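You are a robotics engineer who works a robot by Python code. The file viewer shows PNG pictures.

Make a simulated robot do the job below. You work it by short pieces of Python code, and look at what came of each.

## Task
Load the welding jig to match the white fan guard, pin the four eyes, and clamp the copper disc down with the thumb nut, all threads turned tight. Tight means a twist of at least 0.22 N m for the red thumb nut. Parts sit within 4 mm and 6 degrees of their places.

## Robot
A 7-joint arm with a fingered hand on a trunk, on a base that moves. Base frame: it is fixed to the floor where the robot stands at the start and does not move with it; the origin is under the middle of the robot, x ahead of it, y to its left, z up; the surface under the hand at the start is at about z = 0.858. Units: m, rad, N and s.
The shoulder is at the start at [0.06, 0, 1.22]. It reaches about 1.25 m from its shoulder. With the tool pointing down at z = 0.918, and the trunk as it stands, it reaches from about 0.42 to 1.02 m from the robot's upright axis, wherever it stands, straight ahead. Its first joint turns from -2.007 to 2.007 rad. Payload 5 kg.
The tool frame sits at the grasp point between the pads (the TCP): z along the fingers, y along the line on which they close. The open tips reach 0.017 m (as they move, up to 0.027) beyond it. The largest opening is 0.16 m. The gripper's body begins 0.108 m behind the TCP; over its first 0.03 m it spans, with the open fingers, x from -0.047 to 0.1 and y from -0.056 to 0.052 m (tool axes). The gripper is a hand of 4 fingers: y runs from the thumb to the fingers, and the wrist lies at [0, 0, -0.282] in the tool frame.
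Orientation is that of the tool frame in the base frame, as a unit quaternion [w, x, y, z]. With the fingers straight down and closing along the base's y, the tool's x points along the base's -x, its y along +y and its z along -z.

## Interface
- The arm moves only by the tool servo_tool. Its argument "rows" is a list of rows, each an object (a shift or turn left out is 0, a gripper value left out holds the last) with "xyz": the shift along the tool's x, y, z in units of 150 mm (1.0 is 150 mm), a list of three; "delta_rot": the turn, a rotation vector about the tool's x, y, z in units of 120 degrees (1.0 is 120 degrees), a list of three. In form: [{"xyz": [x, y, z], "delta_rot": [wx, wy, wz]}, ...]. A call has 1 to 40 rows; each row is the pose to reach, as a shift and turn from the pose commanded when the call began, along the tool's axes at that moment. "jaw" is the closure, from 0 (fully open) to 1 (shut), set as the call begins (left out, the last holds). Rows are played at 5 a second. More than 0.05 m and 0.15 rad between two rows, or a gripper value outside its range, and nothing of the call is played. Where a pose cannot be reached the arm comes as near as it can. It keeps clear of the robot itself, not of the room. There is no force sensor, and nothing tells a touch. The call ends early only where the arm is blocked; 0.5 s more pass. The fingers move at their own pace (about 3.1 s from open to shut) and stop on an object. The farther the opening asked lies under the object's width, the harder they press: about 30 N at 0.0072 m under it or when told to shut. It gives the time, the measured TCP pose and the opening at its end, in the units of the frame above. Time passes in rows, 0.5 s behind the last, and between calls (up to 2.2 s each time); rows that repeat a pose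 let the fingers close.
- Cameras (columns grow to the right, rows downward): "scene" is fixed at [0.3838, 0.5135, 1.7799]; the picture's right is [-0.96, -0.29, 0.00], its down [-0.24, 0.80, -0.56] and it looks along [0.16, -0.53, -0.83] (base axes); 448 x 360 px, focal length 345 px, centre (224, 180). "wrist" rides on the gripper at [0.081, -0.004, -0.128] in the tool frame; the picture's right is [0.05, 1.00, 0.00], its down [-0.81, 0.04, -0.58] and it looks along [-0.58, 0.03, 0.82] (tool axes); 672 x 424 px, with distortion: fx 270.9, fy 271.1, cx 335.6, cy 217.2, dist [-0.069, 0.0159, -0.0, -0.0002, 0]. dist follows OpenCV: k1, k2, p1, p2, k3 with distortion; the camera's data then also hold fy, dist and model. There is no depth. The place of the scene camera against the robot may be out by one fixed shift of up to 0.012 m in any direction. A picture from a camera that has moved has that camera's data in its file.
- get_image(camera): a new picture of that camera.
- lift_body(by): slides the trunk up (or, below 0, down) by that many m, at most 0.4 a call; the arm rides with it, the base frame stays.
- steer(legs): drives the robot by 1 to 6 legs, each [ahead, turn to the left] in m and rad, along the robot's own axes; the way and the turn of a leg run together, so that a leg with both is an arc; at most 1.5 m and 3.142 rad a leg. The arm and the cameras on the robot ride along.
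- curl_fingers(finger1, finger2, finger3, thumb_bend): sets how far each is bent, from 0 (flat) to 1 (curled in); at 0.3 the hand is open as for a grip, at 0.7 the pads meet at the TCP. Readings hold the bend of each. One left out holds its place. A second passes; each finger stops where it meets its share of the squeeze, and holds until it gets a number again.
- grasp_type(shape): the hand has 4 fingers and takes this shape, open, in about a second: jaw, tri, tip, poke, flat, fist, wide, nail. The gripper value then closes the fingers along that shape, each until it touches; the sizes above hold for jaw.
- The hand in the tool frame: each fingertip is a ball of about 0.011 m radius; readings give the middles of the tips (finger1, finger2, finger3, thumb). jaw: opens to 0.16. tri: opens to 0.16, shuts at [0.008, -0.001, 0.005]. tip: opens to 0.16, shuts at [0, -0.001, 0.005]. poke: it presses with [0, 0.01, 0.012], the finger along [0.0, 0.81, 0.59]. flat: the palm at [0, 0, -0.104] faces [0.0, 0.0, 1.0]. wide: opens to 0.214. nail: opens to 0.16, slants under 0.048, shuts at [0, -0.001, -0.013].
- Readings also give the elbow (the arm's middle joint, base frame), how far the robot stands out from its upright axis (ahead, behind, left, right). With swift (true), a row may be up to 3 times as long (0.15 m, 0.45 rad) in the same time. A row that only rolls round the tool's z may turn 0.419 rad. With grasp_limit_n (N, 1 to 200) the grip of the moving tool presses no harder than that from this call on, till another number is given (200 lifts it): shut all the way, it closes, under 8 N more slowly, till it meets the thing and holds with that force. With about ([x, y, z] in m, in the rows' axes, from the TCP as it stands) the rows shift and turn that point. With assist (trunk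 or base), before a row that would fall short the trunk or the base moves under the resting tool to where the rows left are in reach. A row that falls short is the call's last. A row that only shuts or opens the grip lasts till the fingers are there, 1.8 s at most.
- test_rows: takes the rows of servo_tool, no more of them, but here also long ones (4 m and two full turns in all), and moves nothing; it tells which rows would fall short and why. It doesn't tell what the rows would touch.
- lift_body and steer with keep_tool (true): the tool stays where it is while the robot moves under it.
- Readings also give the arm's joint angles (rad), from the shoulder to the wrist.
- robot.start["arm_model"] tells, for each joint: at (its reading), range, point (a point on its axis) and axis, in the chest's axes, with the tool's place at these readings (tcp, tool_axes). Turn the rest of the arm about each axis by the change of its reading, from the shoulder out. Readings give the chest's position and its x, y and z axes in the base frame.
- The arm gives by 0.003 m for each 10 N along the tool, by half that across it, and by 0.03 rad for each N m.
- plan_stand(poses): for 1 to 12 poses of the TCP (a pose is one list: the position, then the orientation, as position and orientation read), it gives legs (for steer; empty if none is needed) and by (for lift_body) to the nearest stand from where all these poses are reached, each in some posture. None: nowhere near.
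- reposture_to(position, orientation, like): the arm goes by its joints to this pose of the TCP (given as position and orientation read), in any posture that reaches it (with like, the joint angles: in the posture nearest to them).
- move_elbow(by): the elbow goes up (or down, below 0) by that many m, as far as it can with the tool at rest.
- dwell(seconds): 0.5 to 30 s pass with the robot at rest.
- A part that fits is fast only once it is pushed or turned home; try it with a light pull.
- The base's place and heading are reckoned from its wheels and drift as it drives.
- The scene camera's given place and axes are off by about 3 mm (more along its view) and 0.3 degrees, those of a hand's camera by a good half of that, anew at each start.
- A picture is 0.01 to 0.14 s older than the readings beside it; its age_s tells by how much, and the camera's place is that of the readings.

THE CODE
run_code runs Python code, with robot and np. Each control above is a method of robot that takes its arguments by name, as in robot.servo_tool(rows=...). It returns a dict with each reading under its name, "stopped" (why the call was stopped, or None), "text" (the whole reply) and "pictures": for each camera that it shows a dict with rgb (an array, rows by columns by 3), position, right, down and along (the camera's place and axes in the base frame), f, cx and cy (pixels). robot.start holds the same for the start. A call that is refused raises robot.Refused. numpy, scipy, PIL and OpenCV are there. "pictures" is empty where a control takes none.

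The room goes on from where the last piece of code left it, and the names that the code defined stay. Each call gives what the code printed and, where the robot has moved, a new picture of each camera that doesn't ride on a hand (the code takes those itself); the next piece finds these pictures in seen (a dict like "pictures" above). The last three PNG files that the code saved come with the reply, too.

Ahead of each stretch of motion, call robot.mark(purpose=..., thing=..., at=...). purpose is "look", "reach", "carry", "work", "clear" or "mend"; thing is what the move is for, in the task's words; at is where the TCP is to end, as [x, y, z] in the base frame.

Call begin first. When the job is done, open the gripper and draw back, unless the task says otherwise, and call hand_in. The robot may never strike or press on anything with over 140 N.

Request:
begin()

```text
The code runs in /workdir/runs/start0.
time_s: 0.0
position: [0.5356, -0.4514, 1.127]
orientation: [-0.001, -0.001, 1.0, 0.0]
finger_gap: 0.1599
shape: jaw
bend: [0.3, 0.3, 0.3, 0.3]
fingertips: [[0.0301, 0.0898, 0.007], [-0.0001, 0.0897, 0.007], [-0.0299, 0.0893, 0.0069], [0.0002, -0.0926, 0.0039]]
joint angles: [1.089, 0.49, 0.433, 1.751, -0.244, 0.953, -2.131]
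elbow: [0.1991, -0.2313, 1.6409]
trunk travel left (down, up): [-0.575, 0.415]
robot x, y, heading: [-0.0016, 0.0001, -0.001]
stands out: [0.602, 0.31, 0.35, 0.56]
chest position: [-0.0008, 0.0003, 1.2198]
chest axes: [[1.0, 0.0, -0.0001], [0.0, 1.0, 0.0001], [0.0001, -0.0001, 1.0]]
at 0 s; pictures: scene
```

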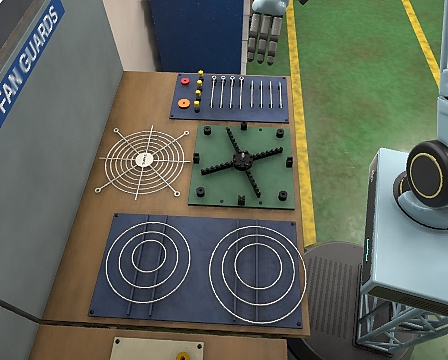

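```python
from PIL import Image
import cv2
print({k:v for k,v in robot.start.items() if k not in ('pictures',)})
p=robot.start['pictures']
for k,v in p.items():
    print(k,{a:b for a,b in v.items() if a!='rgb'})
s=robot.get_image(camera='scene')
w=robot.get_image(camera='wrist')
print(w.keys(), {a:b for a,b in w['pictures']['wrist'].items() if a!='rgb'})
im=s['pictures']['scene']['rgb']
Image.fromarray(im[60:335,80:320]).resize((240*5,275*5),Image.LANCZOS).save('s.png')
Image.fromarray(w['pictures']['wrist']['rgb']).resize((672*2,424*2),Image.LANCZOS).save('w.png')
```

```text
{'stopped': None, 'text': 'time_s: 0.0\nposition: [0.5356, -0.4514, 1.127]\norientation: [-0.001, -0.001, 1.0, 0.0]\nfinger_gap: 0.1599\nshape: jaw\nbend: [0.3, 0.3, 0.3, 0.3]\nfingertips: [[0.0301, 0.0898, 0.007], [-0.0001, 0.0897, 0.007], [-0.0299, 0.0893, 0.0069], [0.0002, -0.0926, 0.0039]]\njoint angles: [1.089, 0.49, 0.433, 1.751, -0.244, 0.953, -2.131]\nelbow: [0.1991, -0.2313, 1.6409]\ntrunk travel left (down, up): [-0.575, 0.415]\nrobot x, y, heading: [-0.0016, 0.0001, -0.001]\nstands out: [0.602, 0.31, 0.35, 0.56]\nchest position: [-0.0008, 0.0003, 1.2198]\nchest axes: [[1.0, 0.0, -0.0001], [0.0, 1.0, 0.0001], [0.0001, -0.0001, 1.0]]', 'time_s': 0.0, 'position': [0.5356, -0.4514, 1.127], 'orientation': [-0.001, -0.001, 1.0, 0.0], 'finger_gap': 0.1599, 'shape': 'jaw', 'bend': [0.3, 0.3, 0.3, 0.3], 'fingertips': [[0.0301, 0.0898, 0.007], [-0.0001, 0.0897, 0.007], [-0.0299, 0.0893, 0.0069], [0.0002, -0.0926, 0.0039]], 'joint angles': [1.089, 0.49, 0.433, 1.751, -0.244, 0.953, -2.131], 'elbow': [0.1991, -0.2313, 1.6409], 'trunk travel left (down, up)': [-0.575, 0.415], 'robot x, y, heading': [-0.0016, 0.0001, -0.001], 'stands out': [0.602, 0.31, 0.35, 0.56], 'chest position': [-0.0008, 0.0003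, 1.2198], 'chest axes': [[1.0, 0.0, -0.0001], [0.0, 1.0, 0.0001], [0.0001, -0.0001, 1.0]], 'arm_model': {'at': [1.08943, 0.49114, 0.43284, 1.74987, -0.24382, 0.95365, -2.13035], 'range': [[-1.95477, 1.95477], [-0.31416, 2.70526], [-2.56563, 2.56563], [0.03491, 2.56563], [-2.86234, 2.86234], [-2.00713, 2.00713], [-3.00197, 3.00197]], 'point': [[0.0599, 0.0001, -0.0999], [0.0599, 0.0002, 0.0001], [0.0926, -0.0624, 0.1321], [0.201, -0.2308, 0.4218], [0.318, -0.3163, 0.3707], [0.5347, -0.4518, 0.1895], [0.5348, -0.4518, 0.1195]], 'axis': [[0.0001, -0.0001, -1.0], [0.8863, 0.463, 0.0], [0.2184, -0.418, 0.8818], [0.6333, 0.7482, 0.1978], [0.6917, -0.4326, -0.5783], [0.5307, 0.8475, 0.0008], [0.0008, 0.0005, -1.0]], 'slides': [False, False, False, False, False, False, False], 'tcp': [0.5349, -0.4517, -0.0922], 'tool_axes': [[-1.0, -0.0001, -0.0008], [-0.0001, 1.0, 0.0005], [0.0008, 0.0005, -1.0]]}}
scene {'position': array([0.3838, 0.5135, 1.7799]), 'right': array([-0.9583, -0.2858,  0.    ]), 'down': array([-0.2372,  0.7953, -0.5578]), 'along': array([ 0.1594, -0.5346, -0.83  ]), 'f': 345.3, 'cx': 224.0, 'cy': 180.0, 'age_s': 0.099}
wrist {'position': array([ 0.4544, -0.4557,  1.2573]), 'right': array([-0.054 ,  0.9986,  0.0025]), 'down': array([0.8155, 0.0426, 0.5772]), 'along': array([ 0.5763,  0.0332, -0.8167]), 'f': 270.9, 'cx': 335.6, 'cy': 217.2, 'fy': 271.1, 'dist': array([-0.069 ,  0.0159, -0.    , -0.0002,  0.    ]), 'model': 'radial', 'age_s': 0.09}
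dict_keys(['stopped', 'text', 'taken', 'pictures']) {'position': array([ 0.4544, -0.4557,  1.2573]), 'right': array([-0.054 ,  0.9986,  0.0025]), 'down': array([0.8155, 0.0426, 0.5772]), 'along': array([ 0.5763,  0.0332, -0.8167]), 'f': 270.9, 'cx': 335.6, 'cy': 217.2, 'fy': 271.1, 'dist': array([-0.069 ,  0.0159, -0.    , -0.0002,  0.    ]), 'model': 'radial', 'age_s': 0.09}
at 0 s; pictures: s.png, w.png
```

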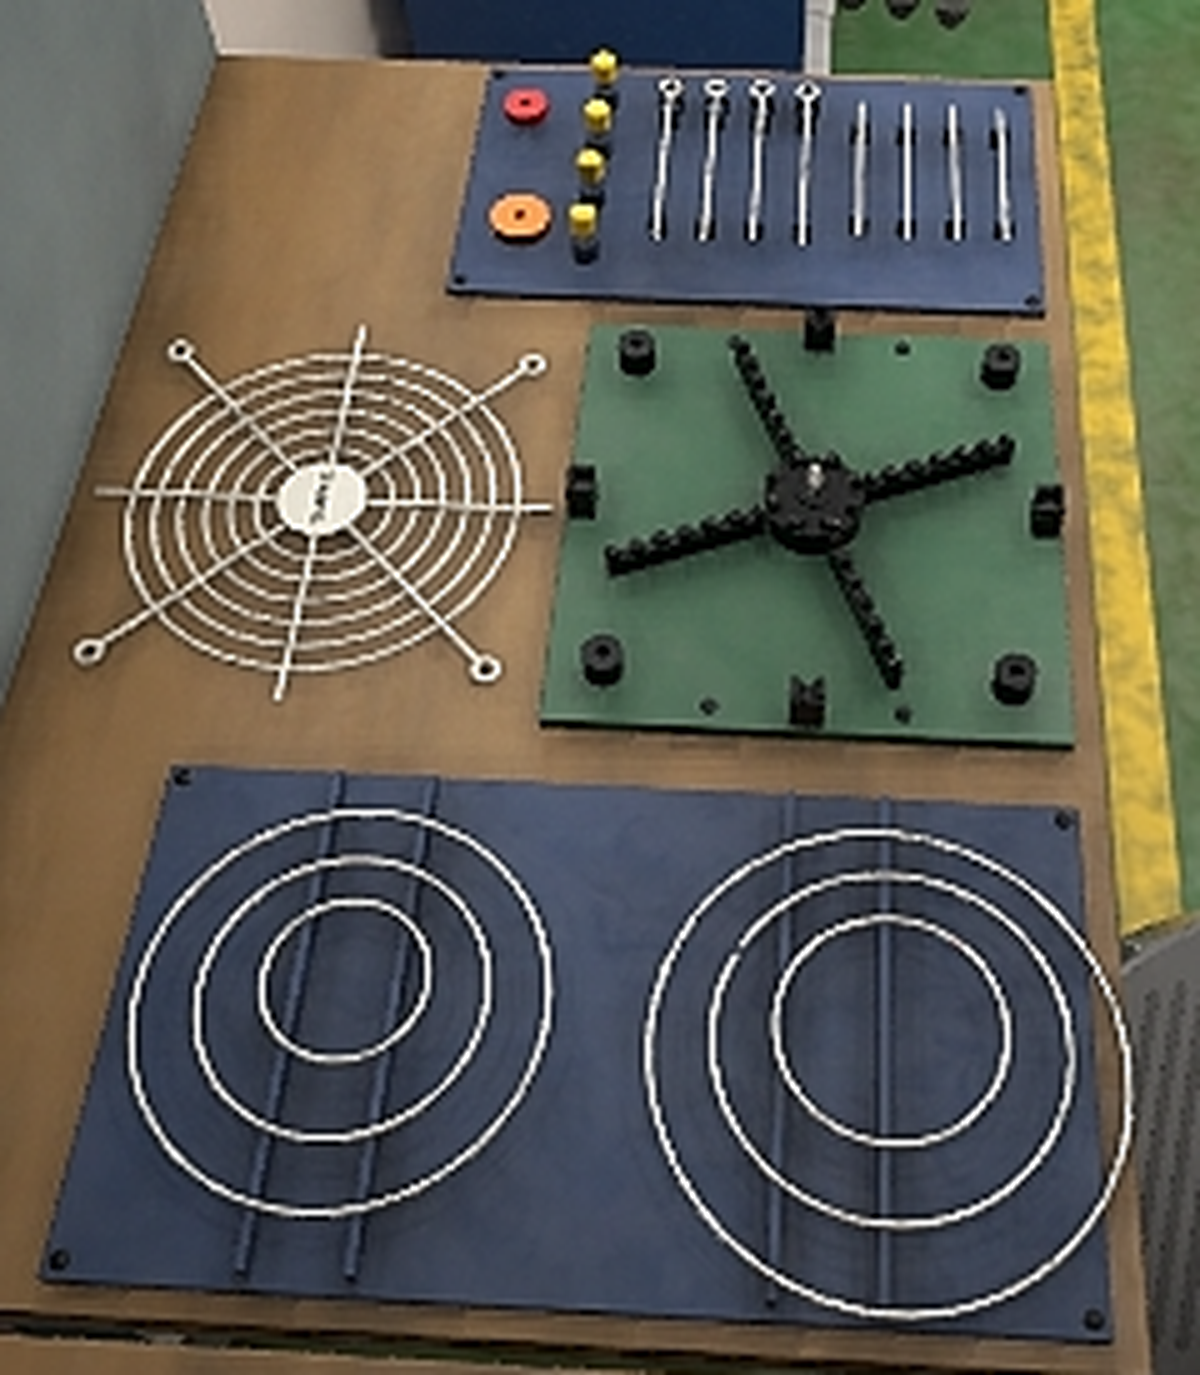

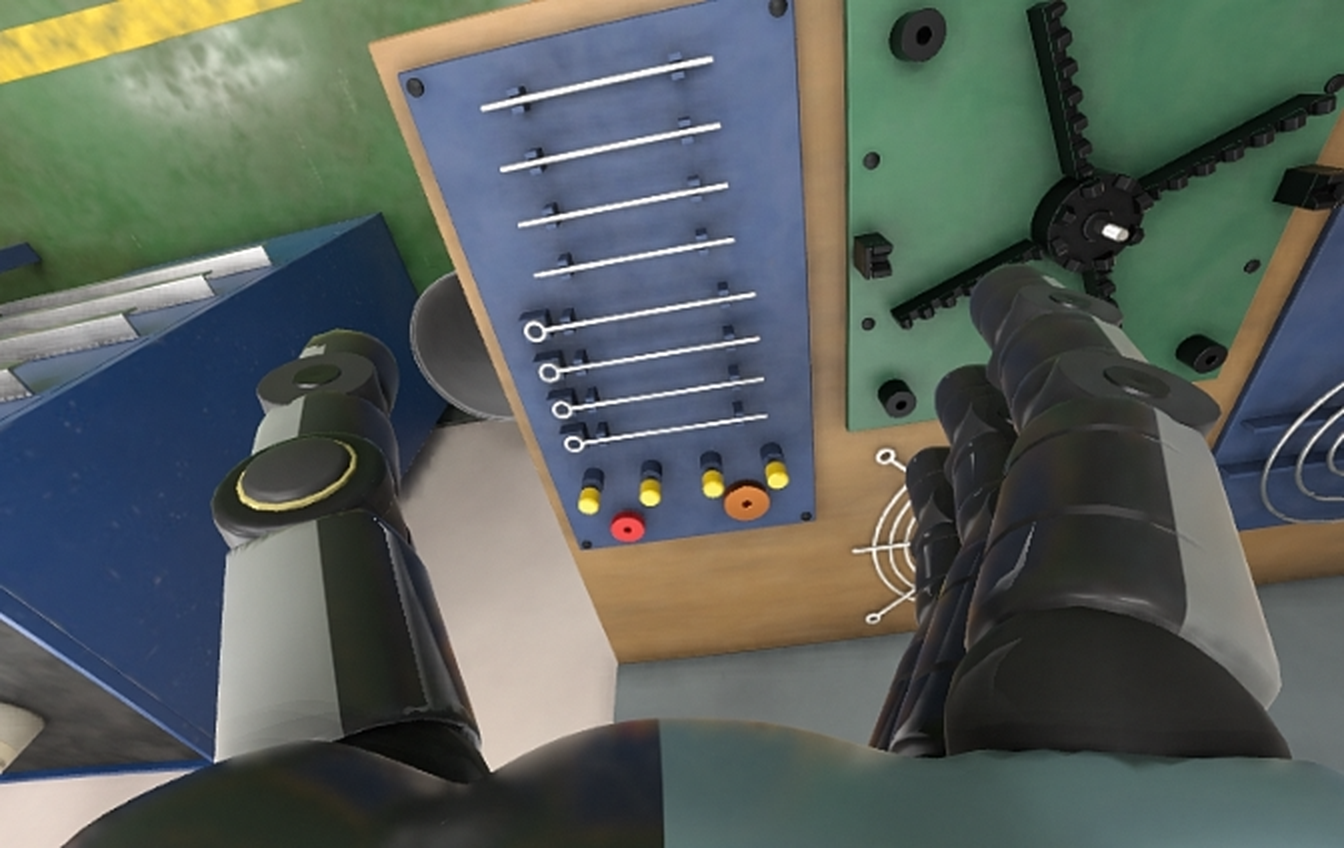

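```python
from scipy.spatial.transform import Rotation as Rot, Slerp
from PIL import ImageDraw
import pickle
def grab(cam,n=4):
    ps=[robot.get_image(camera=cam)['pictures'][cam] for _ in range(n)]
    p=dict(ps[-1]); p['rgb']=np.mean([q['rgb'].astype(np.float32) for q in ps],0)
    return p
def proj(p,X):
    X=np.asarray(X,float); d=X-p['position']
    z=d@p['along']; x=d@p['right']/z; y=d@p['down']/z
    if 'dist' in p:
        k1,k2,p1,p2,k3=p['dist']; r2=x*x+y*y
        rad=1+k1*r2+k2*r2*r2+k3*r2**3
        x,y=x*rad+2*p1*x*y+p2*(r2+2*x*x), y*rad+p1*(r2+2*y*y)+2*p2*x*y
    return np.stack([p['f']*x+p['cx'],p.get('fy',p['f'])*y+p['cy']],-1)
def ray(p,uv):
    uv=np.asarray(uv,float)
    x=(uv[...,0]-p['cx'])/p['f']; y=(uv[...,1]-p['cy'])/p.get('fy',p['f'])
    if 'dist' in p:
        k1,k2,p1,p2,k3=p['dist']; x0,y0=x.copy(),y.copy()
        for _ in range(30):
            r2=x*x+y*y; rad=1+k1*r2+k2*r2*r2+k3*r2**3
            x,y=(x0-2*p1*x*y-p2*(r2+2*x*x))/rad,(y0-p1*(r2+2*y*y)-2*p2*x*y)/rad
    d=x[...,None]*p['right']+y[...,None]*p['down']+p['along']
    return d/np.linalg.norm(d,axis=-1,keepdims=True)
def onz(p,uv,z):
    d=ray(p,uv); t=(z-p['position'][2])/d[...,2]
    return p['position']+d*t[...,None]
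def tri(obs):
    A=np.zeros((3,3));b=np.zeros(3)
    for p,uv in obs:
        d=ray(p,uv);M=np.eye(3)-np.outer(d,d);A+=M;b+=M@p['position']
    X=np.linalg.solve(A,b)
    return X,[np.round(proj(p,X)-uv,2) for p,uv in obs]
def u8(a): return np.clip(a,0,255).astype(np.uint8)
def topview(p,x0,x1,y0,y1,z,res=0.0005,grid=0.05,gamma=1.0):
    # columns: x to the right, rows: y upward
    xs=np.arange(x0,x1,res); ys=np.arange(y1,y0,-res)
    X,Y=np.meshgrid(xs,ys); P=np.stack([X,Y,np.full_like(X,z)],-1)
    uv=proj(p,P).astype(np.float32)
    im=cv2.remap(p['rgb'].astype(np.float32),uv[...,0],uv[...,1],cv2.INTER_CUBIC)
    im=255*(np.clip(im,0,255)/255)**gamma
    I=Image.fromarray(u8(im)); 
    if grid:
        d=ImageDraw.Draw(I,'RGBA')
        for x in np.arange(np.ceil(x0/grid)*grid,x1,grid):
            c=(x-x0)/res; d.line([(c,0),(c,I.height)],fill=(0,255,255,70)); d.text((c+2,2),'%.3f'%x,fill=(255,255,0,255))
        for y in np.arange(np.ceil(y0/grid)*grid,y1,grid):
            r=(y1-y)/res; d.line([(0,r),(I.width,r)],fill=(0,255,255,70)); d.text((2,r+2),'%.3f'%y,fill=(255,255,0,255))
    return I
def crop(p,u0,u1,v0,v1,k=6,gamma=1.0,ticks=10,pts=None):
    a=p['rgb'][v0:v1,u0:u1].astype(np.float32); a=255*(np.clip(a,0,255)/255)**gamma
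    I=Image.fromarray(u8(cv2.resize(a,None,fx=k,fy=k,interpolation=cv2.INTER_CUBIC)))
    d=ImageDraw.Draw(I,'RGBA')
    if ticks:
        for u in range(-(-u0//ticks)*ticks,u1,ticks):
            c=(u-u0+.5)*k; d.line([(c,0),(c,8)],fill=(255,255,0,255)); d.text((c+2,8),str(u),fill=(255,255,0,255))
        for v in range(-(-v0//ticks)*ticks,v1,ticks):
            c=(v-v0+.5)*k; d.line([(0,c),(8,c)],fill=(255,255,0,255)); d.text((10,c-4),str(v),fill=(255,255,0,255))
    if pts is not None:
        for u,v in np.reshape(pts,(-1,2)):
            c,r=(u-u0+.5)*k,(v-v0+.5)*k; d.ellipse([c-2,r-2,c+2,r+2],fill=(255,0,255,255))
    return I
S0=grab('scene',12); W0=grab('wrist',8)
topview(S0,0.35,1.1,-0.62,0.45,0.87,res=0.0008).save('top.png')
crop(W0,190,430,0,290,k=5,gamma=0.8).save('w1.png')
crop(W0,410,672,0,230,k=5,gamma=0.55).save('w2.png')
```

```text
at 0 s; pictures: top.png, w1.png, w2.png
```

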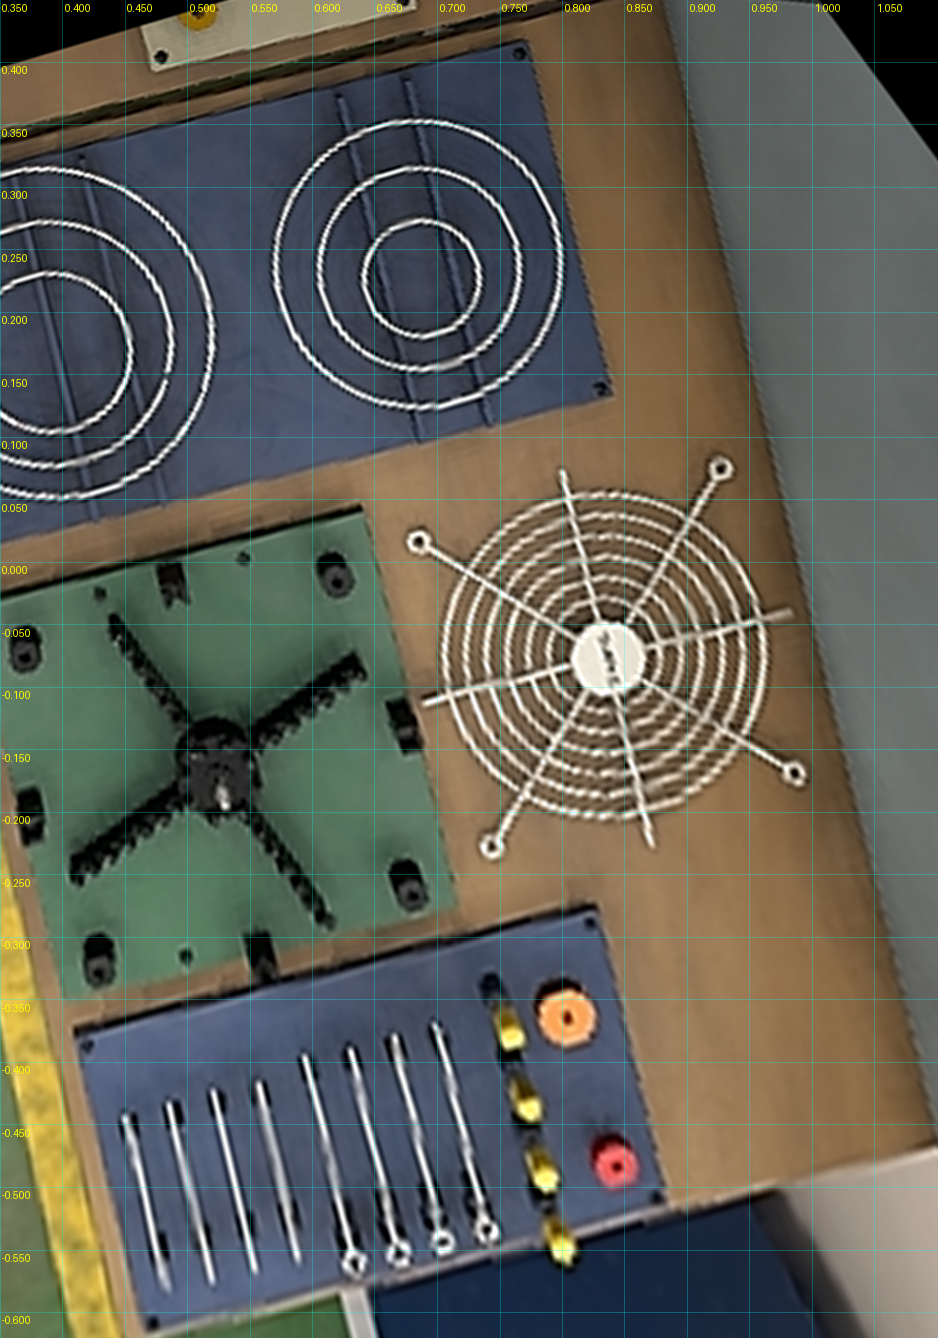

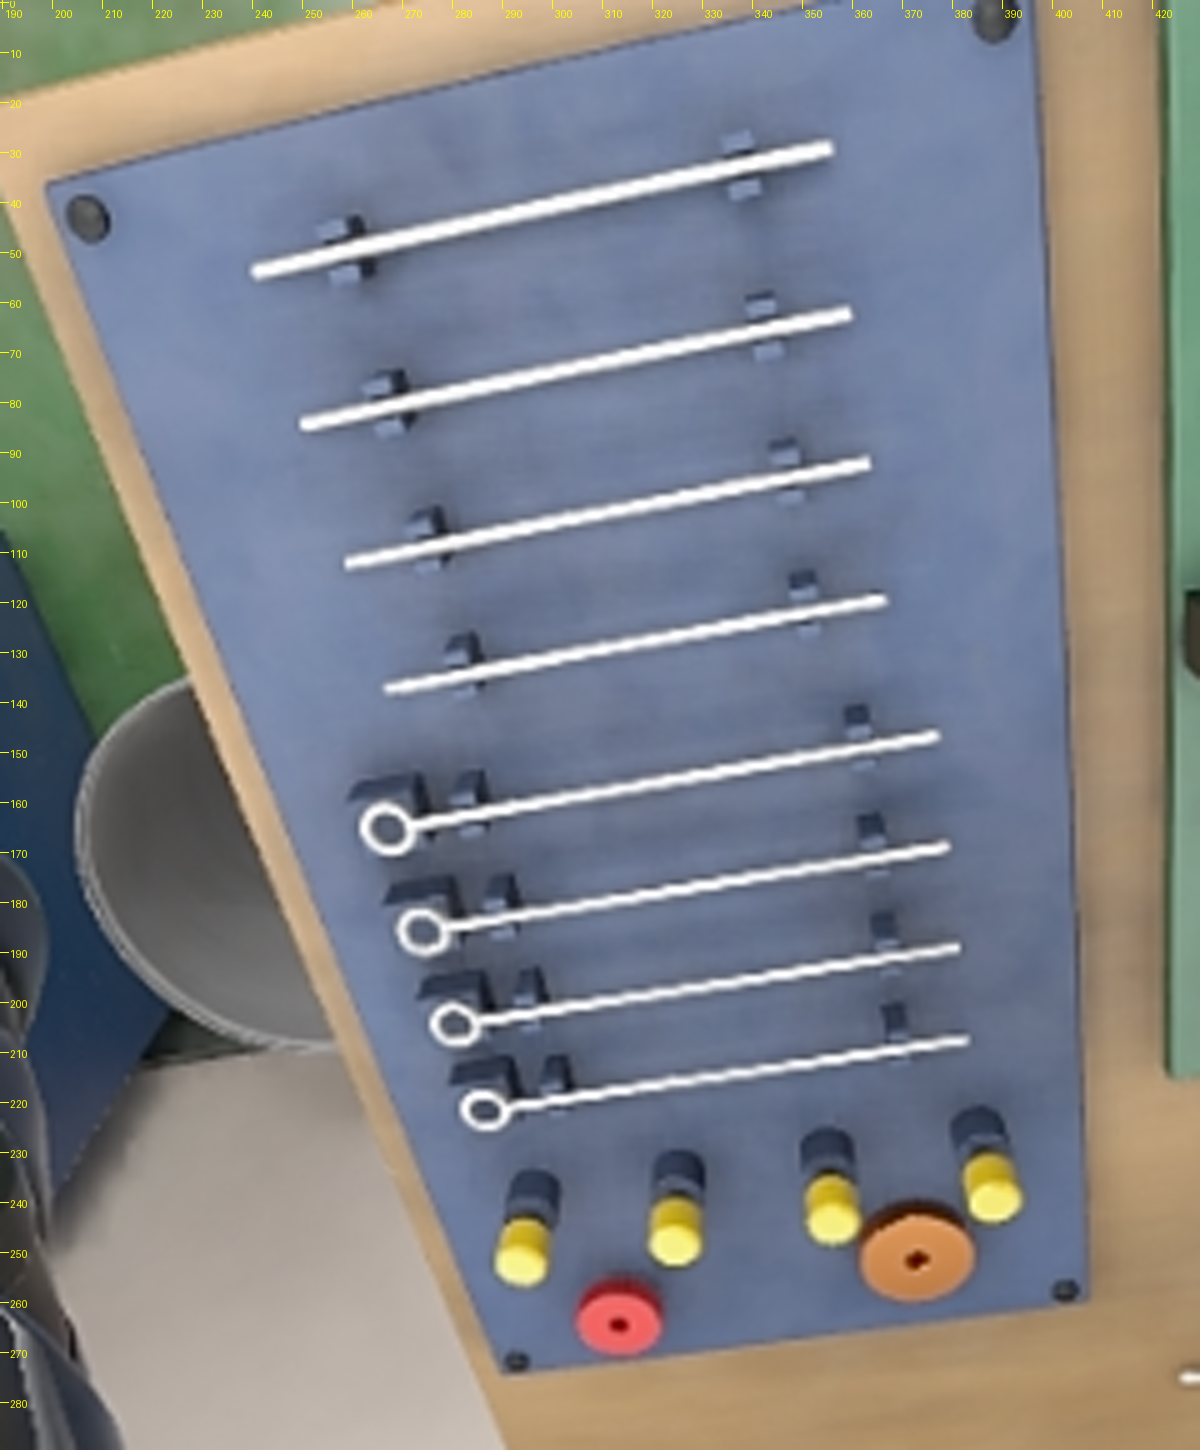

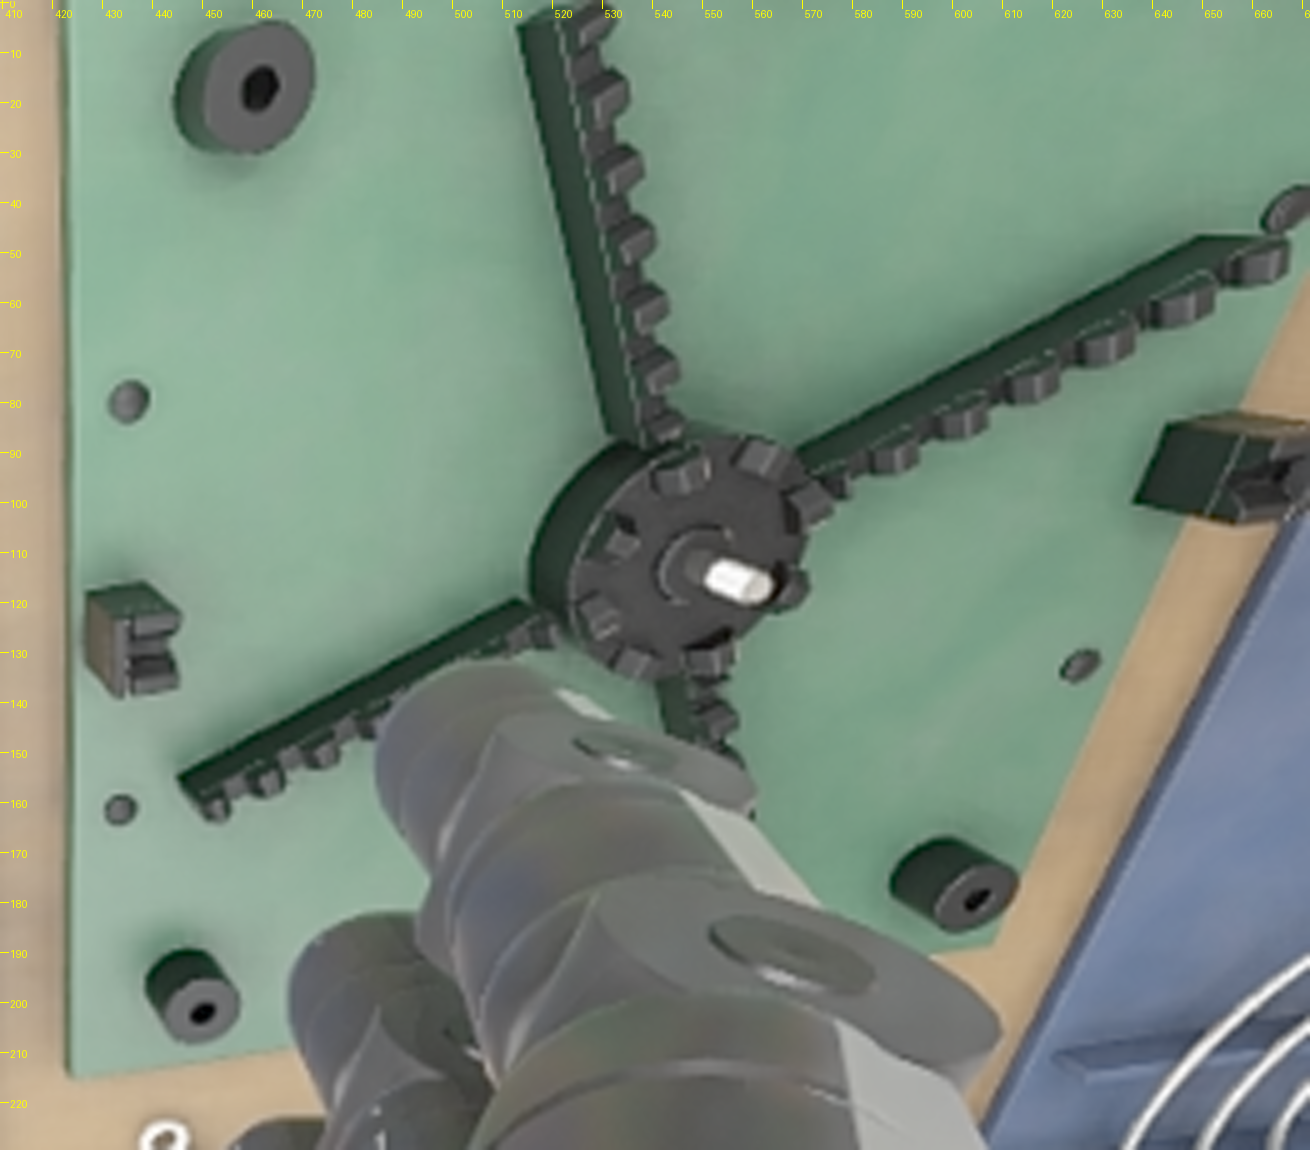

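```python
crop(S0,180,305,115,215,k=10,gamma=0.6).save('a.png')
crop(S0,165,295,62,128,k=10,gamma=0.8).save('b.png')
crop(S0,88,198,118,208,k=11,gamma=1.0).save('c.png')
```

```text
at 0 s; pictures: a.png, b.png, c.png
```

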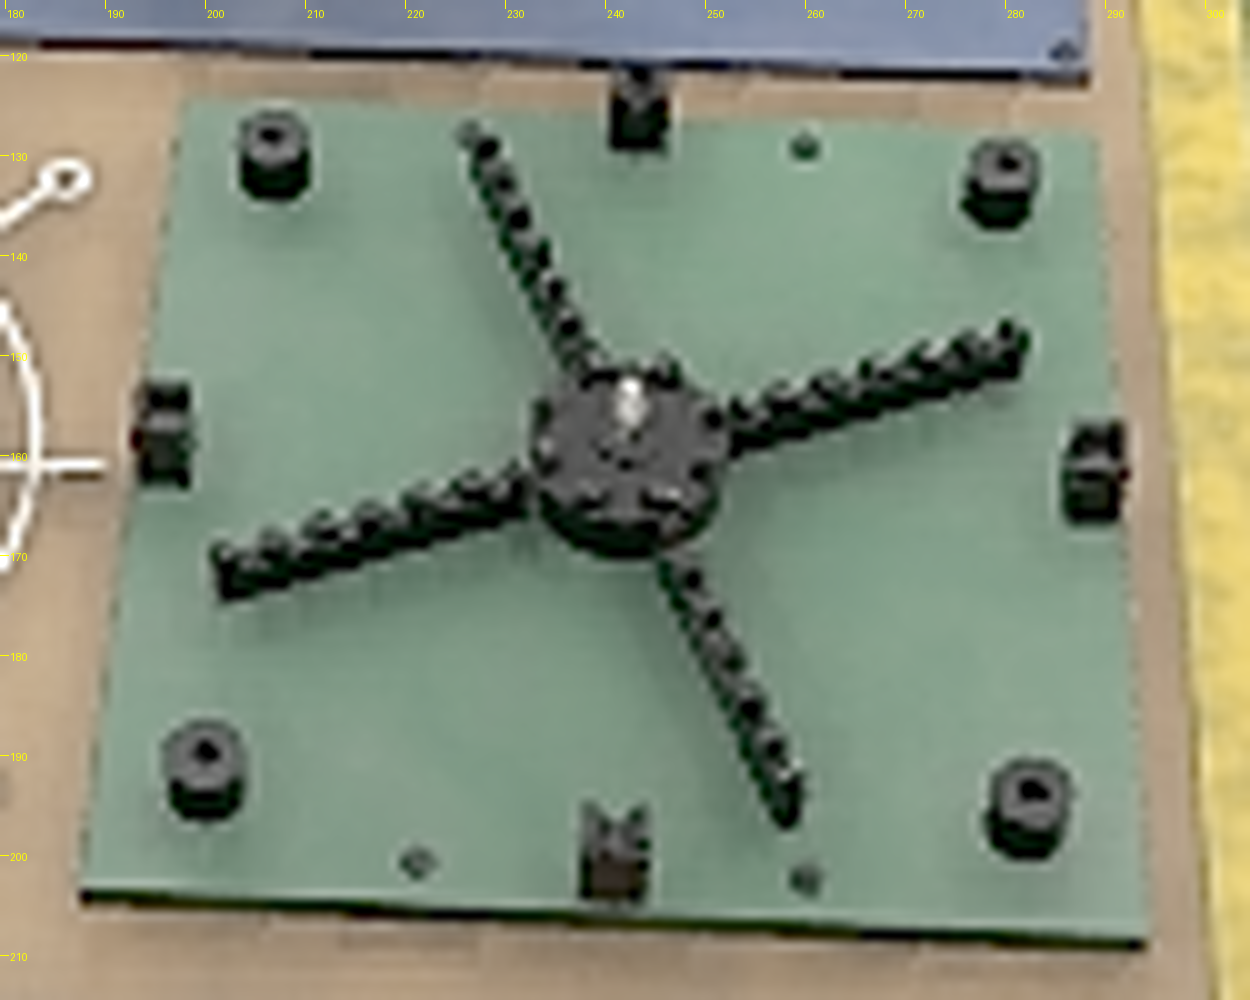

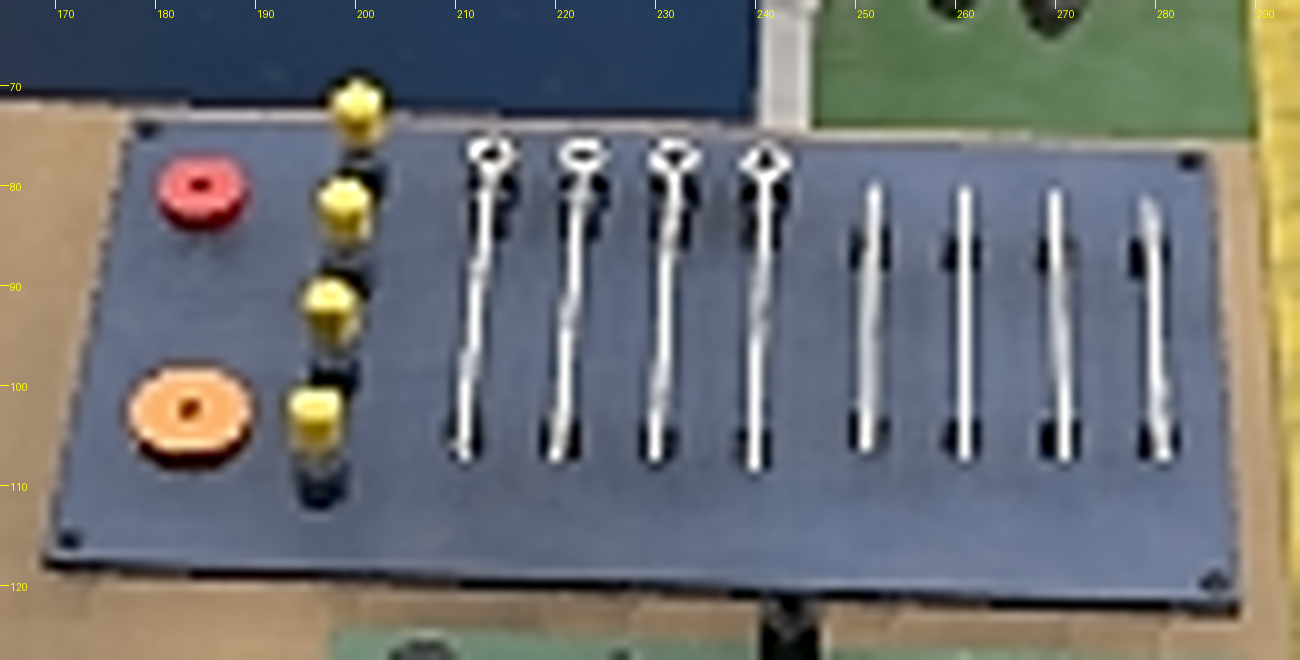

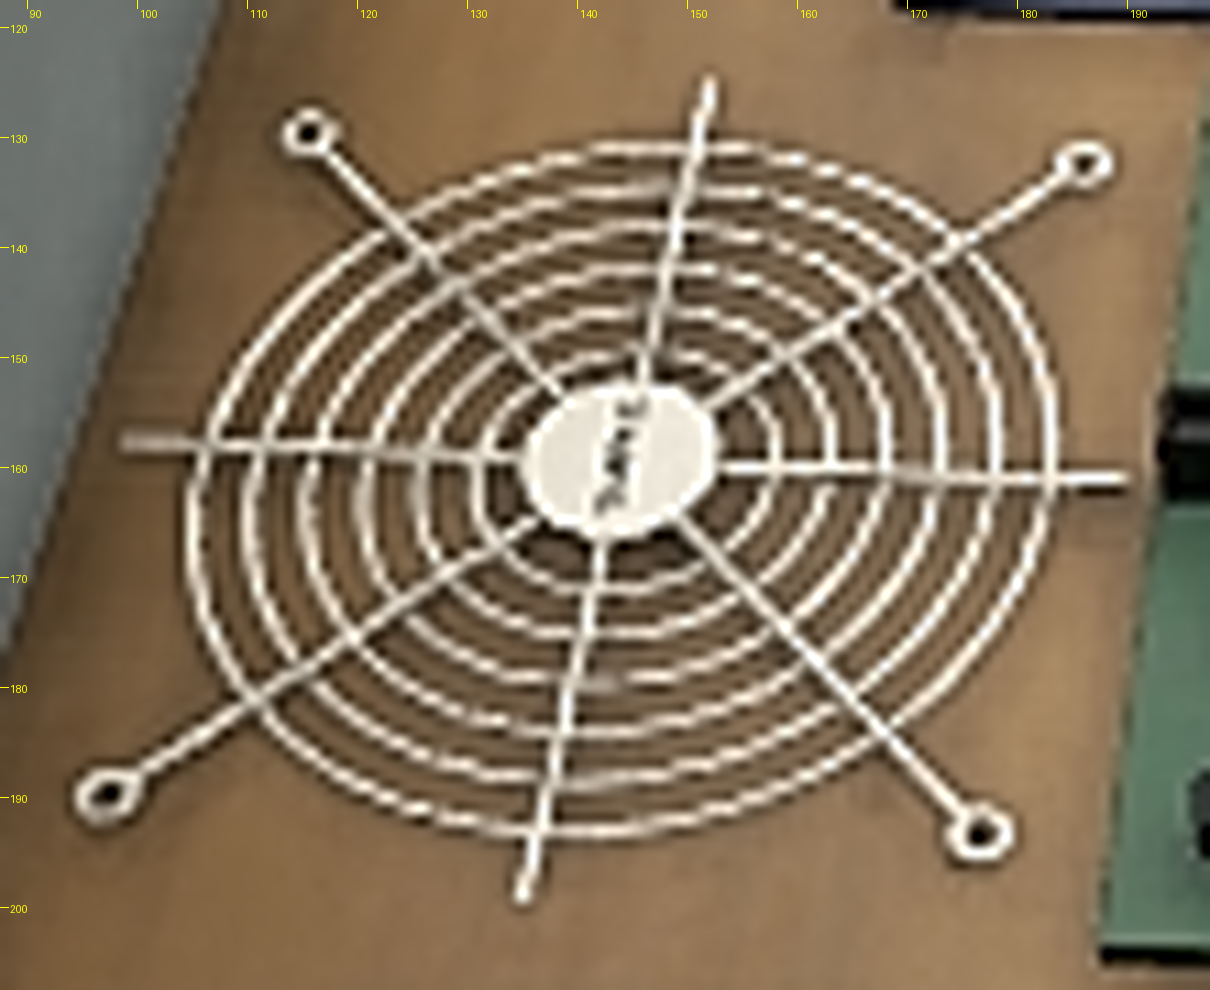

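```python
def cp(u0,v0,k,c,r): return np.array([u0+c/k-.5,v0+r/k-.5])
sa=lambda c,r:cp(180,115,10,c,r); sb=lambda c,r:cp(165,62,10,c,r)
w1=lambda c,r:cp(190,0,5,c,r); w2=lambda c,r:cp(410,0,5,c,r)
F={'post_nr':(sa(1006,163),w2(260,88)),'post_fr':(sa(272,135),w2(203,1013)),'post_fl':(sa(205,752),w2(977,900)),
'stud':(sa(630,385),w2(760,587)),'scr1':(sa(805,147),w2(129,401)),'scr2':(sa(417,862),w2(1080,665)),'scr3':(sa(806,879),w2(1288,208)),
'ts1':(sb(1190,161),w1(88,219)),'ts2':(sb(148,129),w1(517,1361)),'ts3':(sb(70,540),w1(1065,1290)),'ts4':(sb(1214,581),w1(994,18)),
'eye1':(sb(765,160),w1(388,829)),'eye2':(sb(675,157),w1(424,932)),'eye3':(sb(582,155),w1(456,1025)),'eye4':(sb(491,153),w1(486,1110)),
'nut':(sb(200,184),w1(619,1324)),'disc':(sb(189,408),w1(917,1259)),
'pin1':(sb(357,100),w1(521,1265)),'pin2':(sb(344,199),w1(675,1244)),'pin3':(sb(330,300),w1(833,1223)),'pin4':(sb(315,408),w1(994,1200)),
'p1a':(sb(1149,198),w1(252,272)),'p1b':(sb(1163,460),w1(832,148)),'p4a':(sb(875,184),w1(385,688)),'p4b':(sb(865,452),w1(886,600)),
'e1b':(sb(754,470),w1(940,735)),'e4b':(sb(463,460),w1(969,1040)),
'seye':(cp(88,118,11,1084,163),w2(165,1140))}
for k,(a,b) in F.items():
    X,r=tri([(S0,a),(W0,b)]); print(k,X.round(4),r)
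```

```text
post_nr [ 0.4294 -0.3127  0.8867] [array([-0.29, -0.03]), array([ 0.19, -1.04])]
post_fr [ 0.6762 -0.2546  0.8851] [array([-0.15, -0.12]), array([ 0.11, -0.43])]
post_fl [ 0.6178 -0.0082  0.8847] [array([-0.49, -0.27]), array([ 0.42, -1.06])]
stud [ 0.5237 -0.1606  0.914 ] [array([-0.12, -0.04]), array([ 0.12, -0.36])]
scr1 [ 0.4998 -0.3195  0.8657] [array([-0.16, -0.04]), array([ 0.09, -0.5 ])]
scr2 [ 0.5474 -0.0009  0.8637] [array([-0.38, -0.16]), array([ 0.4 , -0.87])]
scr3 [ 0.4313 -0.0285  0.8644] [array([-0.37, -0.08]), array([ 0.66, -1.11])]
ts1 [ 0.4731 -0.6149  0.865 ] [array([-0.07,  0.01]), array([-0.04, -0.23])]
ts2 [ 0.8814 -0.5219  0.8582] [array([0.02, 0.02]), array([-0.  , -0.01])]
ts3 [ 0.8277 -0.2986  0.8589] [array([-0.07, -0.09]), array([ 0.06, -0.23])]
ts4 [ 0.421  -0.3944  0.8625] [array([-0.21, -0.01]), array([ 0.04, -0.77])]
eye1 [ 0.6307 -0.5489  0.8801] [array([0.1 , 0.09]), array([-0.05,  0.29])]
eye2 [ 0.6652 -0.5405  0.8803] [array([0.04, 0.05]), array([-0.02,  0.11])]
eye3 [ 0.7009 -0.5328  0.8788] [array([0.07, 0.08]), array([-0.05,  0.2 ])]
eye4 [ 0.7359 -0.5247  0.878 ] [array([0.05, 0.07]), array([-0.04,  0.14])]
nut [ 0.8409 -0.4782  0.8747] [array([0.07, 0.1 ]), array([-0.07,  0.17])]
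disc [ 0.8037 -0.364   0.8707] [array([0.03, 0.03]), array([-0.02,  0.03])]
pin1 [ 0.7856 -0.5114  0.9022] [array([0.06, 0.09]), array([-0.06,  0.15])]
pin2 [ 0.7727 -0.457   0.9016] [array([-0.02, -0.03]), array([ 0.04, -0.14])]
pin3 [ 0.7597 -0.4027  0.9018] [array([-0.07, -0.08]), array([ 0.08, -0.26])]
pin4 [ 0.7469 -0.3483  0.9011] [array([-0.12, -0.14]), array([ 0.11, -0.41])]
p1a [ 0.4826 -0.5702  0.8803] [array([-0.06,  0.01]), array([-0.01, -0.2 ])]
p1b [ 0.4498 -0.4312  0.8802] [array([-0.24, -0.02]), array([ 0.02, -0.86])]
p4a [ 0.5859 -0.5455  0.8821] [array([0.01, 0.02]), array([0.01, 0.04])]
p4b [ 0.555  -0.4064  0.8781] [array([-0.07, -0.02]), array([ 0.04, -0.24])]
e1b [ 0.5922 -0.3861  0.8781] [array([-0.19, -0.1 ]), array([ 0.11, -0.58])]
e4b [ 0.6963 -0.3613  0.8779] [array([-0.29, -0.26]), array([ 0.22, -0.85])]
seye [ 0.7488 -0.2376  0.8578] [array([-0.12, -0.11]), array([ 0.08, -0.32])]
at 0 s; pictures: none, as the robot has not moved
```

```python
from scipy.optimize import least_squares, minimize
from scipy.ndimage import map_coordinates
def gray(p): return p['rgb'].astype(np.float32).min(2)
def ring_pts(p,c,R,n=120,w=3.0,thr=25,angs=None):
    g=gray(p); out=[]
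    for a in (np.linspace(0,2*np.pi,n,endpoint=False) if angs is None else angs):
        X=np.array(c)+R*np.array([np.cos(a),np.sin(a),0]); X2=np.array(c)+R*np.array([np.cos(a+.01),np.sin(a+.01),0])
        if (X-p['position'])@p['along']<0.03: continue
        uv=proj(p,X); t=proj(p,X2)-uv; t/=np.linalg.norm(t); nn=np.array([-t[1],t[0]])
        s=np.arange(-w,w+.01,.25); q=uv+s[:,None]*nn
        if q[:,0].min()<1 or q[:,1].min()<1 or q[:,0].max()>g.shape[1]-2 or q[:,1].max()>g.shape[0]-2: continue
        v=map_coordinates(g,[q[:,1],q[:,0]],order=1)
        b=max(v[:2].mean(),v[-2:].mean())
        if v.max()-b<thr: continue
        ww=np.clip(v-(b+0.35*(v.max()-b)),0,None)
        out.append(uv+nn*(ww@s/ww.sum()))
    return np.array(out)
def fit_ring_z(p,c,R,**k):
    c=np.array(c,float)
    for it in range(4):
        q=ring_pts(p,c,R,**k); P=onz(p,q,c[2])[:,:2]
        r=least_squares(lambda x:np.linalg.norm(P-x[:2],axis=1)-x[2],[c[0],c[1],R],loss='soft_l1',f_scale=0.0005)
        c[:2]=r.x[:2];R=r.x[2]
    return c,R,len(q),r.fun.std()
for c,R in [((0.688,0.229),.047),((0.686,0.237),.08),((0.685,0.241),.113),((0.392,0.170),.063),((0.391,0.177),.096),((0.389,0.186),.129)]:
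    print(fit_ring_z(S0,[*c,0.877],R))
R0=np.diag([-1.,1,-1])
def RZ(a): return Rot.from_euler('z',a,degrees=True).as_matrix()
def ori(yaw): return RZ(yaw)@R0
def q2R(q): return Rot.from_quat([q[1],q[2],q[3],q[0]]).as_matrix()
def R2q(R): q=Rot.from_matrix(R).as_quat(); return [q[3],q[0],q[1],q[2]]
def mkrows(P0,Rm0,poses):
    return [{'xyz':(Rm0.T@(np.array(P)-P0)/0.15).tolist(),'delta_rot':(Rot.from_matrix(Rm0.T@R).as_rotvec()/np.radians(120)).tolist()} for P,R in poses]
CP=np.array(robot.start['position']); CR=q2R(robot.start['orientation'])
for P,y in [([0.371,-0.066,0.895],-100),([0.371,-0.066,0.95],-100),([0.39,0.19,0.875],-100),([0.841,-0.478,0.87],-100),([0.687,0.24,0.875],-100)]:
    r=robot.test_rows(rows=mkrows(CP,CR,[(np.array(P)+[0,0,.1],ori(y)),(P,ori(y))])); print(P,r['text'])
```

```text
(array([0.68473436, 0.22967669, 0.877     ]), np.float64(0.045556907453031675), 120, np.float64(0.0003497778685309347))
(array([0.6828095 , 0.23743417, 0.877     ]), np.float64(0.07938538404600348), 120, np.float64(0.0003858304756521623))
(array([0.68190246, 0.24119707, 0.877     ]), np.float64(0.11315308243435274), 120, np.float64(0.00041682114576487066))
(array([0.39065224, 0.17082878, 0.877     ]), np.float64(0.0627157236671893), 120, np.float64(0.00034741970752511994))
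(array([0.38914132, 0.17763049, 0.877     ]), np.float64(0.09652041461473694), 119, np.float64(0.00037440396269562324))
(array([0.38874074, 0.1864467 , 0.877     ]), np.float64(0.12953213440593525), 120, np.float64(0.0017343369936422559))
[0.371, -0.066, 0.895] would fall short: row 1, 2 (row 1: joint 4 at its end (1 is at the shoulder); short by 0.054 m and 0.209 rad; the last pose is in reach with the trunk moved by 0.15 m; with assist the robot looks for a place from which the rows are in reach)
fingertips at the last pose, as now bent (base frame): [[0.466, -0.052, 0.889], [0.46, -0.082, 0.889], [0.455, -0.111, 0.889], [0.281, -0.05, 0.891]]
[0.371, -0.066, 0.95] would fall short: row 1, 2 (row 1: joint 4 at its end (1 is at the shoulder); short by 0.034 m and 0.14 rad; the last pose is in reach with the trunk moved by -0.2 m; with assist the robot looks for a place from which the rows are in reach)
fingertips at the last pose, as now bent (base frame): [[0.465, -0.052, 0.944], [0.46, -0.082, 0.944], [0.455, -0.111, 0.944], [0.281, -0.05, 0.946]]
[0.39, 0.19, 0.875] every row is in reach
fingertips at the last pose, as now bent (base frame): [[0.485, 0.204, 0.869], [0.48, 0.174, 0.869], [0.475, 0.145, 0.869], [0.301, 0.206, 0.871]]
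[0.841, -0.478, 0.87] every row is in reach
fingertips at the last pose, as now bent (base frame): [[0.935, -0.465, 0.865], [0.93, -0.495, 0.865], [0.924, -0.524, 0.865], [0.751, -0.463, 0.867]]
[0.687, 0.24, 0.875] every row is in reach
fingertips at the last pose, as now bent (base frame): [[0.782, 0.253, 0.87], [0.777, 0.224, 0.87], [0.772, 0.194, 0.87], [0.598, 0.256, 0.872]]
at 0 s; pictures: scene
```

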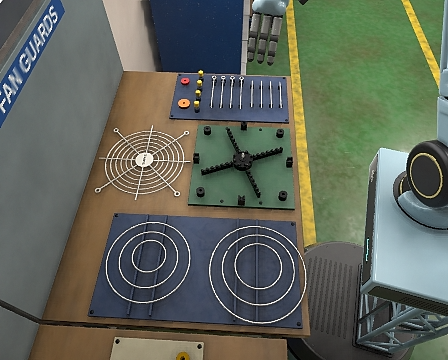

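```python
AM=robot.start['arm_model']
def fk(q):
    T=np.eye(4); pts=[]
    for i in range(7):
        a=np.array(AM['axis'][i]); a=a/np.linalg.norm(a); p=np.array(AM['point'][i])
        pts.append((T@np.r_[p,1])[:3])
        R=Rot.from_rotvec(a*(q[i]-AM['at'][i])).as_matrix(); M=np.eye(4); M[:3,:3]=R; M[:3,3]=p-R@p; T=T@M
    return (T@np.r_[AM['tcp'],1])[:3], T[:3,:3]@np.array(AM['tool_axes']).T, np.array(pts)
LO,HI=np.array(AM['range']).T
def ik(P,R,q0,chest_z=1.22):
    P=np.array(P)-[0,0,chest_z]
    def f(q):
        p,r,_=fk(q); return np.r_[(p-P)*10,Rot.from_matrix(r@R.T).as_rotvec()*3,0.01*(q-q0)]
    r=least_squares(f,np.clip(q0,LO+1e-3,HI-1e-3),bounds=(LO,HI)); return r.x,np.linalg.norm(r.fun[:6])
for q4 in (0.035,0.5,2.4,2.566):
    q=np.array(AM['at']); q[3]=q4; _,_,pts=fk(q); print(q4,np.linalg.norm(pts[5]-pts[1]))
for cz in (1.22,1.37,1.44):
    print(cz)
    for P,y in [([0.685,0.23,0.88],-77),([0.39,0.17,0.88],-77),([0.39,0.17,0.96],-77),([0.524,-0.16,0.89],-99),([0.371,-0.066,0.90],-100),([0.371,-0.066,0.95],-100),([0.841,-0.478,0.875],-100),([0.786,-0.511,0.90],-100),([0.47,-0.5,0.88],-77)]:
        q,e=ik(P,ori(y),np.array(AM['at']),cz); print(P,q.round(2),round(e,3))
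```

```text
0.035 0.9613519993514512
0.5 0.9515692959825484
2.4 0.4298968181518139
2.566 0.35725124587770085
1.22
[0.685, 0.23, 0.88] [-0.46  0.81 -0.14  1.79  0.2   0.55 -0.03] 0.0
[0.39, 0.17, 0.88] [-0.58  0.57 -0.12  2.52  0.85  0.08 -0.59] 0.0
[0.39, 0.17, 0.96] [-0.63  0.35 -0.17  2.53  0.21  0.27  0.04] 0.0
[0.524, -0.16, 0.89] [ 0.14  0.63 -0.22  2.25  0.44  0.3  -0.59] 0.0
[0.371, -0.066, 0.9] [-0.02  0.52 -0.24  2.57  0.75  0.18 -0.77] 0.27
[0.371, -0.066, 0.95] [-0.06  0.37 -0.3   2.57  0.37  0.3  -0.4 ] 0.286
[0.841, -0.478, 0.875] [ 0.57  1.26  0.05  0.8  -0.05  1.09 -0.35] 0.0
[0.786, -0.511, 0.9] [ 0.62  1.15  0.01  0.97 -0.01  1.02 -0.43] 0.0
[0.47, -0.5, 0.88] [ 0.84  0.79 -0.06  1.84  0.08  0.51 -1.18] 0.0
1.37
[0.685, 0.23, 0.88] [-0.5   1.08 -0.19  1.7   0.44  0.4  -0.23] 0.0
[0.39, 0.17, 0.88] [ 0.01  1.06  0.47  2.41  1.   -0.49 -0.94] 0.0
[0.39, 0.17, 0.96] [-0.06  0.82  0.43  2.49  1.23 -0.33 -1.07] 0.0
[0.524, -0.16, 0.89] [ 0.28  0.94 -0.05  2.16  0.8   0.06 -0.96] 0.0
[0.371, -0.066, 0.9] [ 0.63  1.01  0.39  2.54  0.76 -0.49 -0.94] 0.0
[0.371, -0.066, 0.95] [ 0.53  0.83  0.32  2.57  0.85 -0.32 -0.96] 0.08
[0.841, -0.478, 0.875] [ 0.57  1.5   0.07  0.62 -0.08  1.02 -0.35] 0.0
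[0.786, -0.511, 0.9] [ 0.61  1.36 -0.    0.87  0.    0.91 -0.44] 0.0
[0.47, -0.5, 0.88] [ 0.82  1.05 -0.08  1.76  0.2   0.34 -1.28] 0.0
1.44
[0.685, 0.23, 0.88] [-0.49  1.2  -0.18  1.63  0.51  0.36 -0.29] 0.0
[0.39, 0.17, 0.88] [ 0.06  1.25  0.48  2.32  0.9  -0.59 -0.93] 0.0
[0.39, 0.17, 0.96] [ 0.01  1.03  0.47  2.42  1.02 -0.47 -0.95] 0.0
[0.524, -0.16, 0.89] [ 0.37  1.09  0.04  2.08  0.88 -0.05 -1.08] 0.0
[0.371, -0.066, 0.9] [ 0.67  1.2   0.39  2.45  0.69 -0.59 -0.95] 0.0
[0.371, -0.066, 0.95] [ 0.64  1.07  0.39  2.51  0.74 -0.52 -0.94] 0.0
[0.841, -0.478, 0.875] [ 0.58  1.69  0.15  0.39 -0.17  1.07 -0.34] 0.001
[0.786, -0.511, 0.9] [ 0.62  1.49  0.02  0.75 -0.02  0.9  -0.43] 0.0
[0.47, -0.5, 0.88] [ 0.83  1.18 -0.07  1.68  0.24  0.29 -1.31] 0.0
at 0 s; pictures: none, as the robot has not moved
```

```python
LOG=[]; PICS={'W0':W0}; W0['rd']=robot.start
last=robot.start
def show(r):
    print('t',r['time_s'],'pos',r['position'],'cmd',CP.round(4),'rot err deg',np.degrees(Rot.from_matrix(q2R(r['orientation'])@CR.T).as_rotvec()).round(2),'gap',r['finger_gap'],'stopped',r['stopped'])
    print('   q',r['joint angles'],'chest z',r['chest position'][2],'bend',r['bend'],'tips',r['fingertips'])
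def plan(way,vmax=0.04,wmax=0.13,blend=0.03,acc=0.016,vend=None,start=None):
    P0,Rm=(CP,CR) if start is None else start
    Ps=[np.array(P0,float)]+[np.array(w[0],float) for w in way]; Rs=[Rm]+[w[1] for w in way]
    vs=[(w[2] if len(w)>2 else vmax) for w in way]
    # dense path in a metric that joins shift and turn
    L=[max(np.linalg.norm(Ps[i+1]-Ps[i]),Rot.from_matrix(Rs[i].T@Rs[i+1]).magnitude()*vmax/wmax,1e-6) for i in range(len(way))]
    S=np.r_[0,np.cumsum(L)]; N=max(int(S[-1]/0.0005),20); s=np.linspace(0,S[-1],N+1)
    rv=[np.zeros(3)]
    sl=Slerp(S,Rot.from_matrix(np.array(Rs)))
    def pos(x): return np.stack([np.interp(x,S,np.array(Ps)[:,k]) for k in range(3)],-1)
    Pd=pos(s)
    for i in range(1,len(way)):
        b=min(blend,L[i-1]*0.45,L[i]*0.45); m=(s>S[i]-b)&(s<S[i]+b); t=((s[m]-S[i]+b)/(2*b))[:,None]
        Pd[m]=(1-t)**2*pos(S[i]-b)+2*t*(1-t)*Ps[i]+t**2*pos(S[i]+b)
    v=np.array(vs)[np.clip(np.searchsorted(S,s)-1,0,len(vs)-1)].astype(float); ds=s[1]
    v[0]=min(v[0],acc*0.4); v[-1]=min(v[-1],acc*0.2 if vend is None else vend)
    for i in range(1,N+1): v[i]=min(v[i],np.sqrt(v[i-1]**2+2*acc*ds))
    for i in range(N-1,-1,-1): v[i]=min(v[i],np.sqrt(v[i+1]**2+2*acc*0.7*ds))
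    T=np.r_[0,np.cumsum(ds*2/(v[1:]+v[:-1]))]; n=max(int(np.ceil(T[-1])),1)
    sk=np.interp(np.arange(1,n+1)*T[-1]/n,T,s); sk=np.clip(sk,0,S[-1])
    return [(np.array([np.interp(x,s,Pd[:,k]) for k in range(3)]),sl(x).as_matrix()) for x in sk]
def play(poses,jaw=None,test=True,quiet=False,**kw):
    global CP,CR,last
    while poses:
        part,poses=poses[:40],poses[40:]
        rows=mkrows(CP,CR,part)
        if test:
            t=robot.test_rows(rows=rows)['text']
            if 'every row is in reach' not in t: raise RuntimeError(t)
        a=dict(rows=rows,**kw)
        if jaw is not None: a['jaw']=float(jaw)
        r=robot.servo_tool(**a); last=r
        CP,CR=np.array(part[-1][0]),part[-1][1]
        LOG.append((CP.copy(),CR.copy(),{k:v for k,v in r.items() if k!='pictures'}))
        if not quiet: show(r)
        if r['stopped']:
            print('STOPPED',r['text']); CP=np.array(r['position']); CR=q2R(r['orientation']); raise RuntimeError('stopped')
    return r
def go(way,jaw=None,hold=0,kw={},**k):
    ps=plan(way,**k); return play(ps+[ps[-1]]*hold,jaw=jaw,**kw)
def snap(name,n=4):
    p=grab('wrist',n); p['rd']={k:v for k,v in last.items() if k!='pictures'}; p['cmd']=(CP.copy(),CR.copy()); PICS[name]=p; return p
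def full(p,fn='w.png',k=2,gamma=0.8,pts=None): crop(p,0,672,0,424,k=k,gamma=gamma,ticks=50,pts=pts).save(fn)
CR=ori(0); CP=np.array([0.5352,-0.4515,1.1274])
robot.mark(purpose='reach',thing='smallest ring',at=[0.685,0.230,0.882])
r=robot.grasp_type(shape='tip'); last=r; show(r)
go([([0.60,-0.10,1.04],ori(-55))],jaw=0.35)
full(snap('W1'))
```

```text
t 0.9 pos [0.5356, -0.4513, 1.1271] cmd [ 0.5352 -0.4515  1.1274] rot err deg [0.11 0.11 0.11] gap 0.1599 stopped None
   q [1.089, 0.49, 0.433, 1.751, -0.244, 0.955, -2.131] chest z 1.2198 bend [0.03, 0.3, 0.03, 0.25] tips [[0.0305, 0.123, -0.014], [-0.0001, 0.0897, 0.007], [-0.0299, 0.1219, -0.0142], [0.0002, -0.093, 0.0036]]
t 3.9 pos [0.599, -0.1008, 1.0422] cmd [ 0.6  -0.1   1.04] rot err deg [-0.2   0.11 -0.18] gap 0.1041 stopped None
   q [0.398, 0.412, 0.255, 2.087, -0.169, 0.66, -0.639] chest z 1.2198 bend [0.02, 0.44, 0.02, 0.44] tips [[0.0301, 0.1246, -0.0146], [-0.0015, 0.0624, 0.0057], [-0.0295, 0.1247, -0.0153], [0.0002, -0.0648, 0.0035]]
at 4 s; pictures: scene, w.png
```

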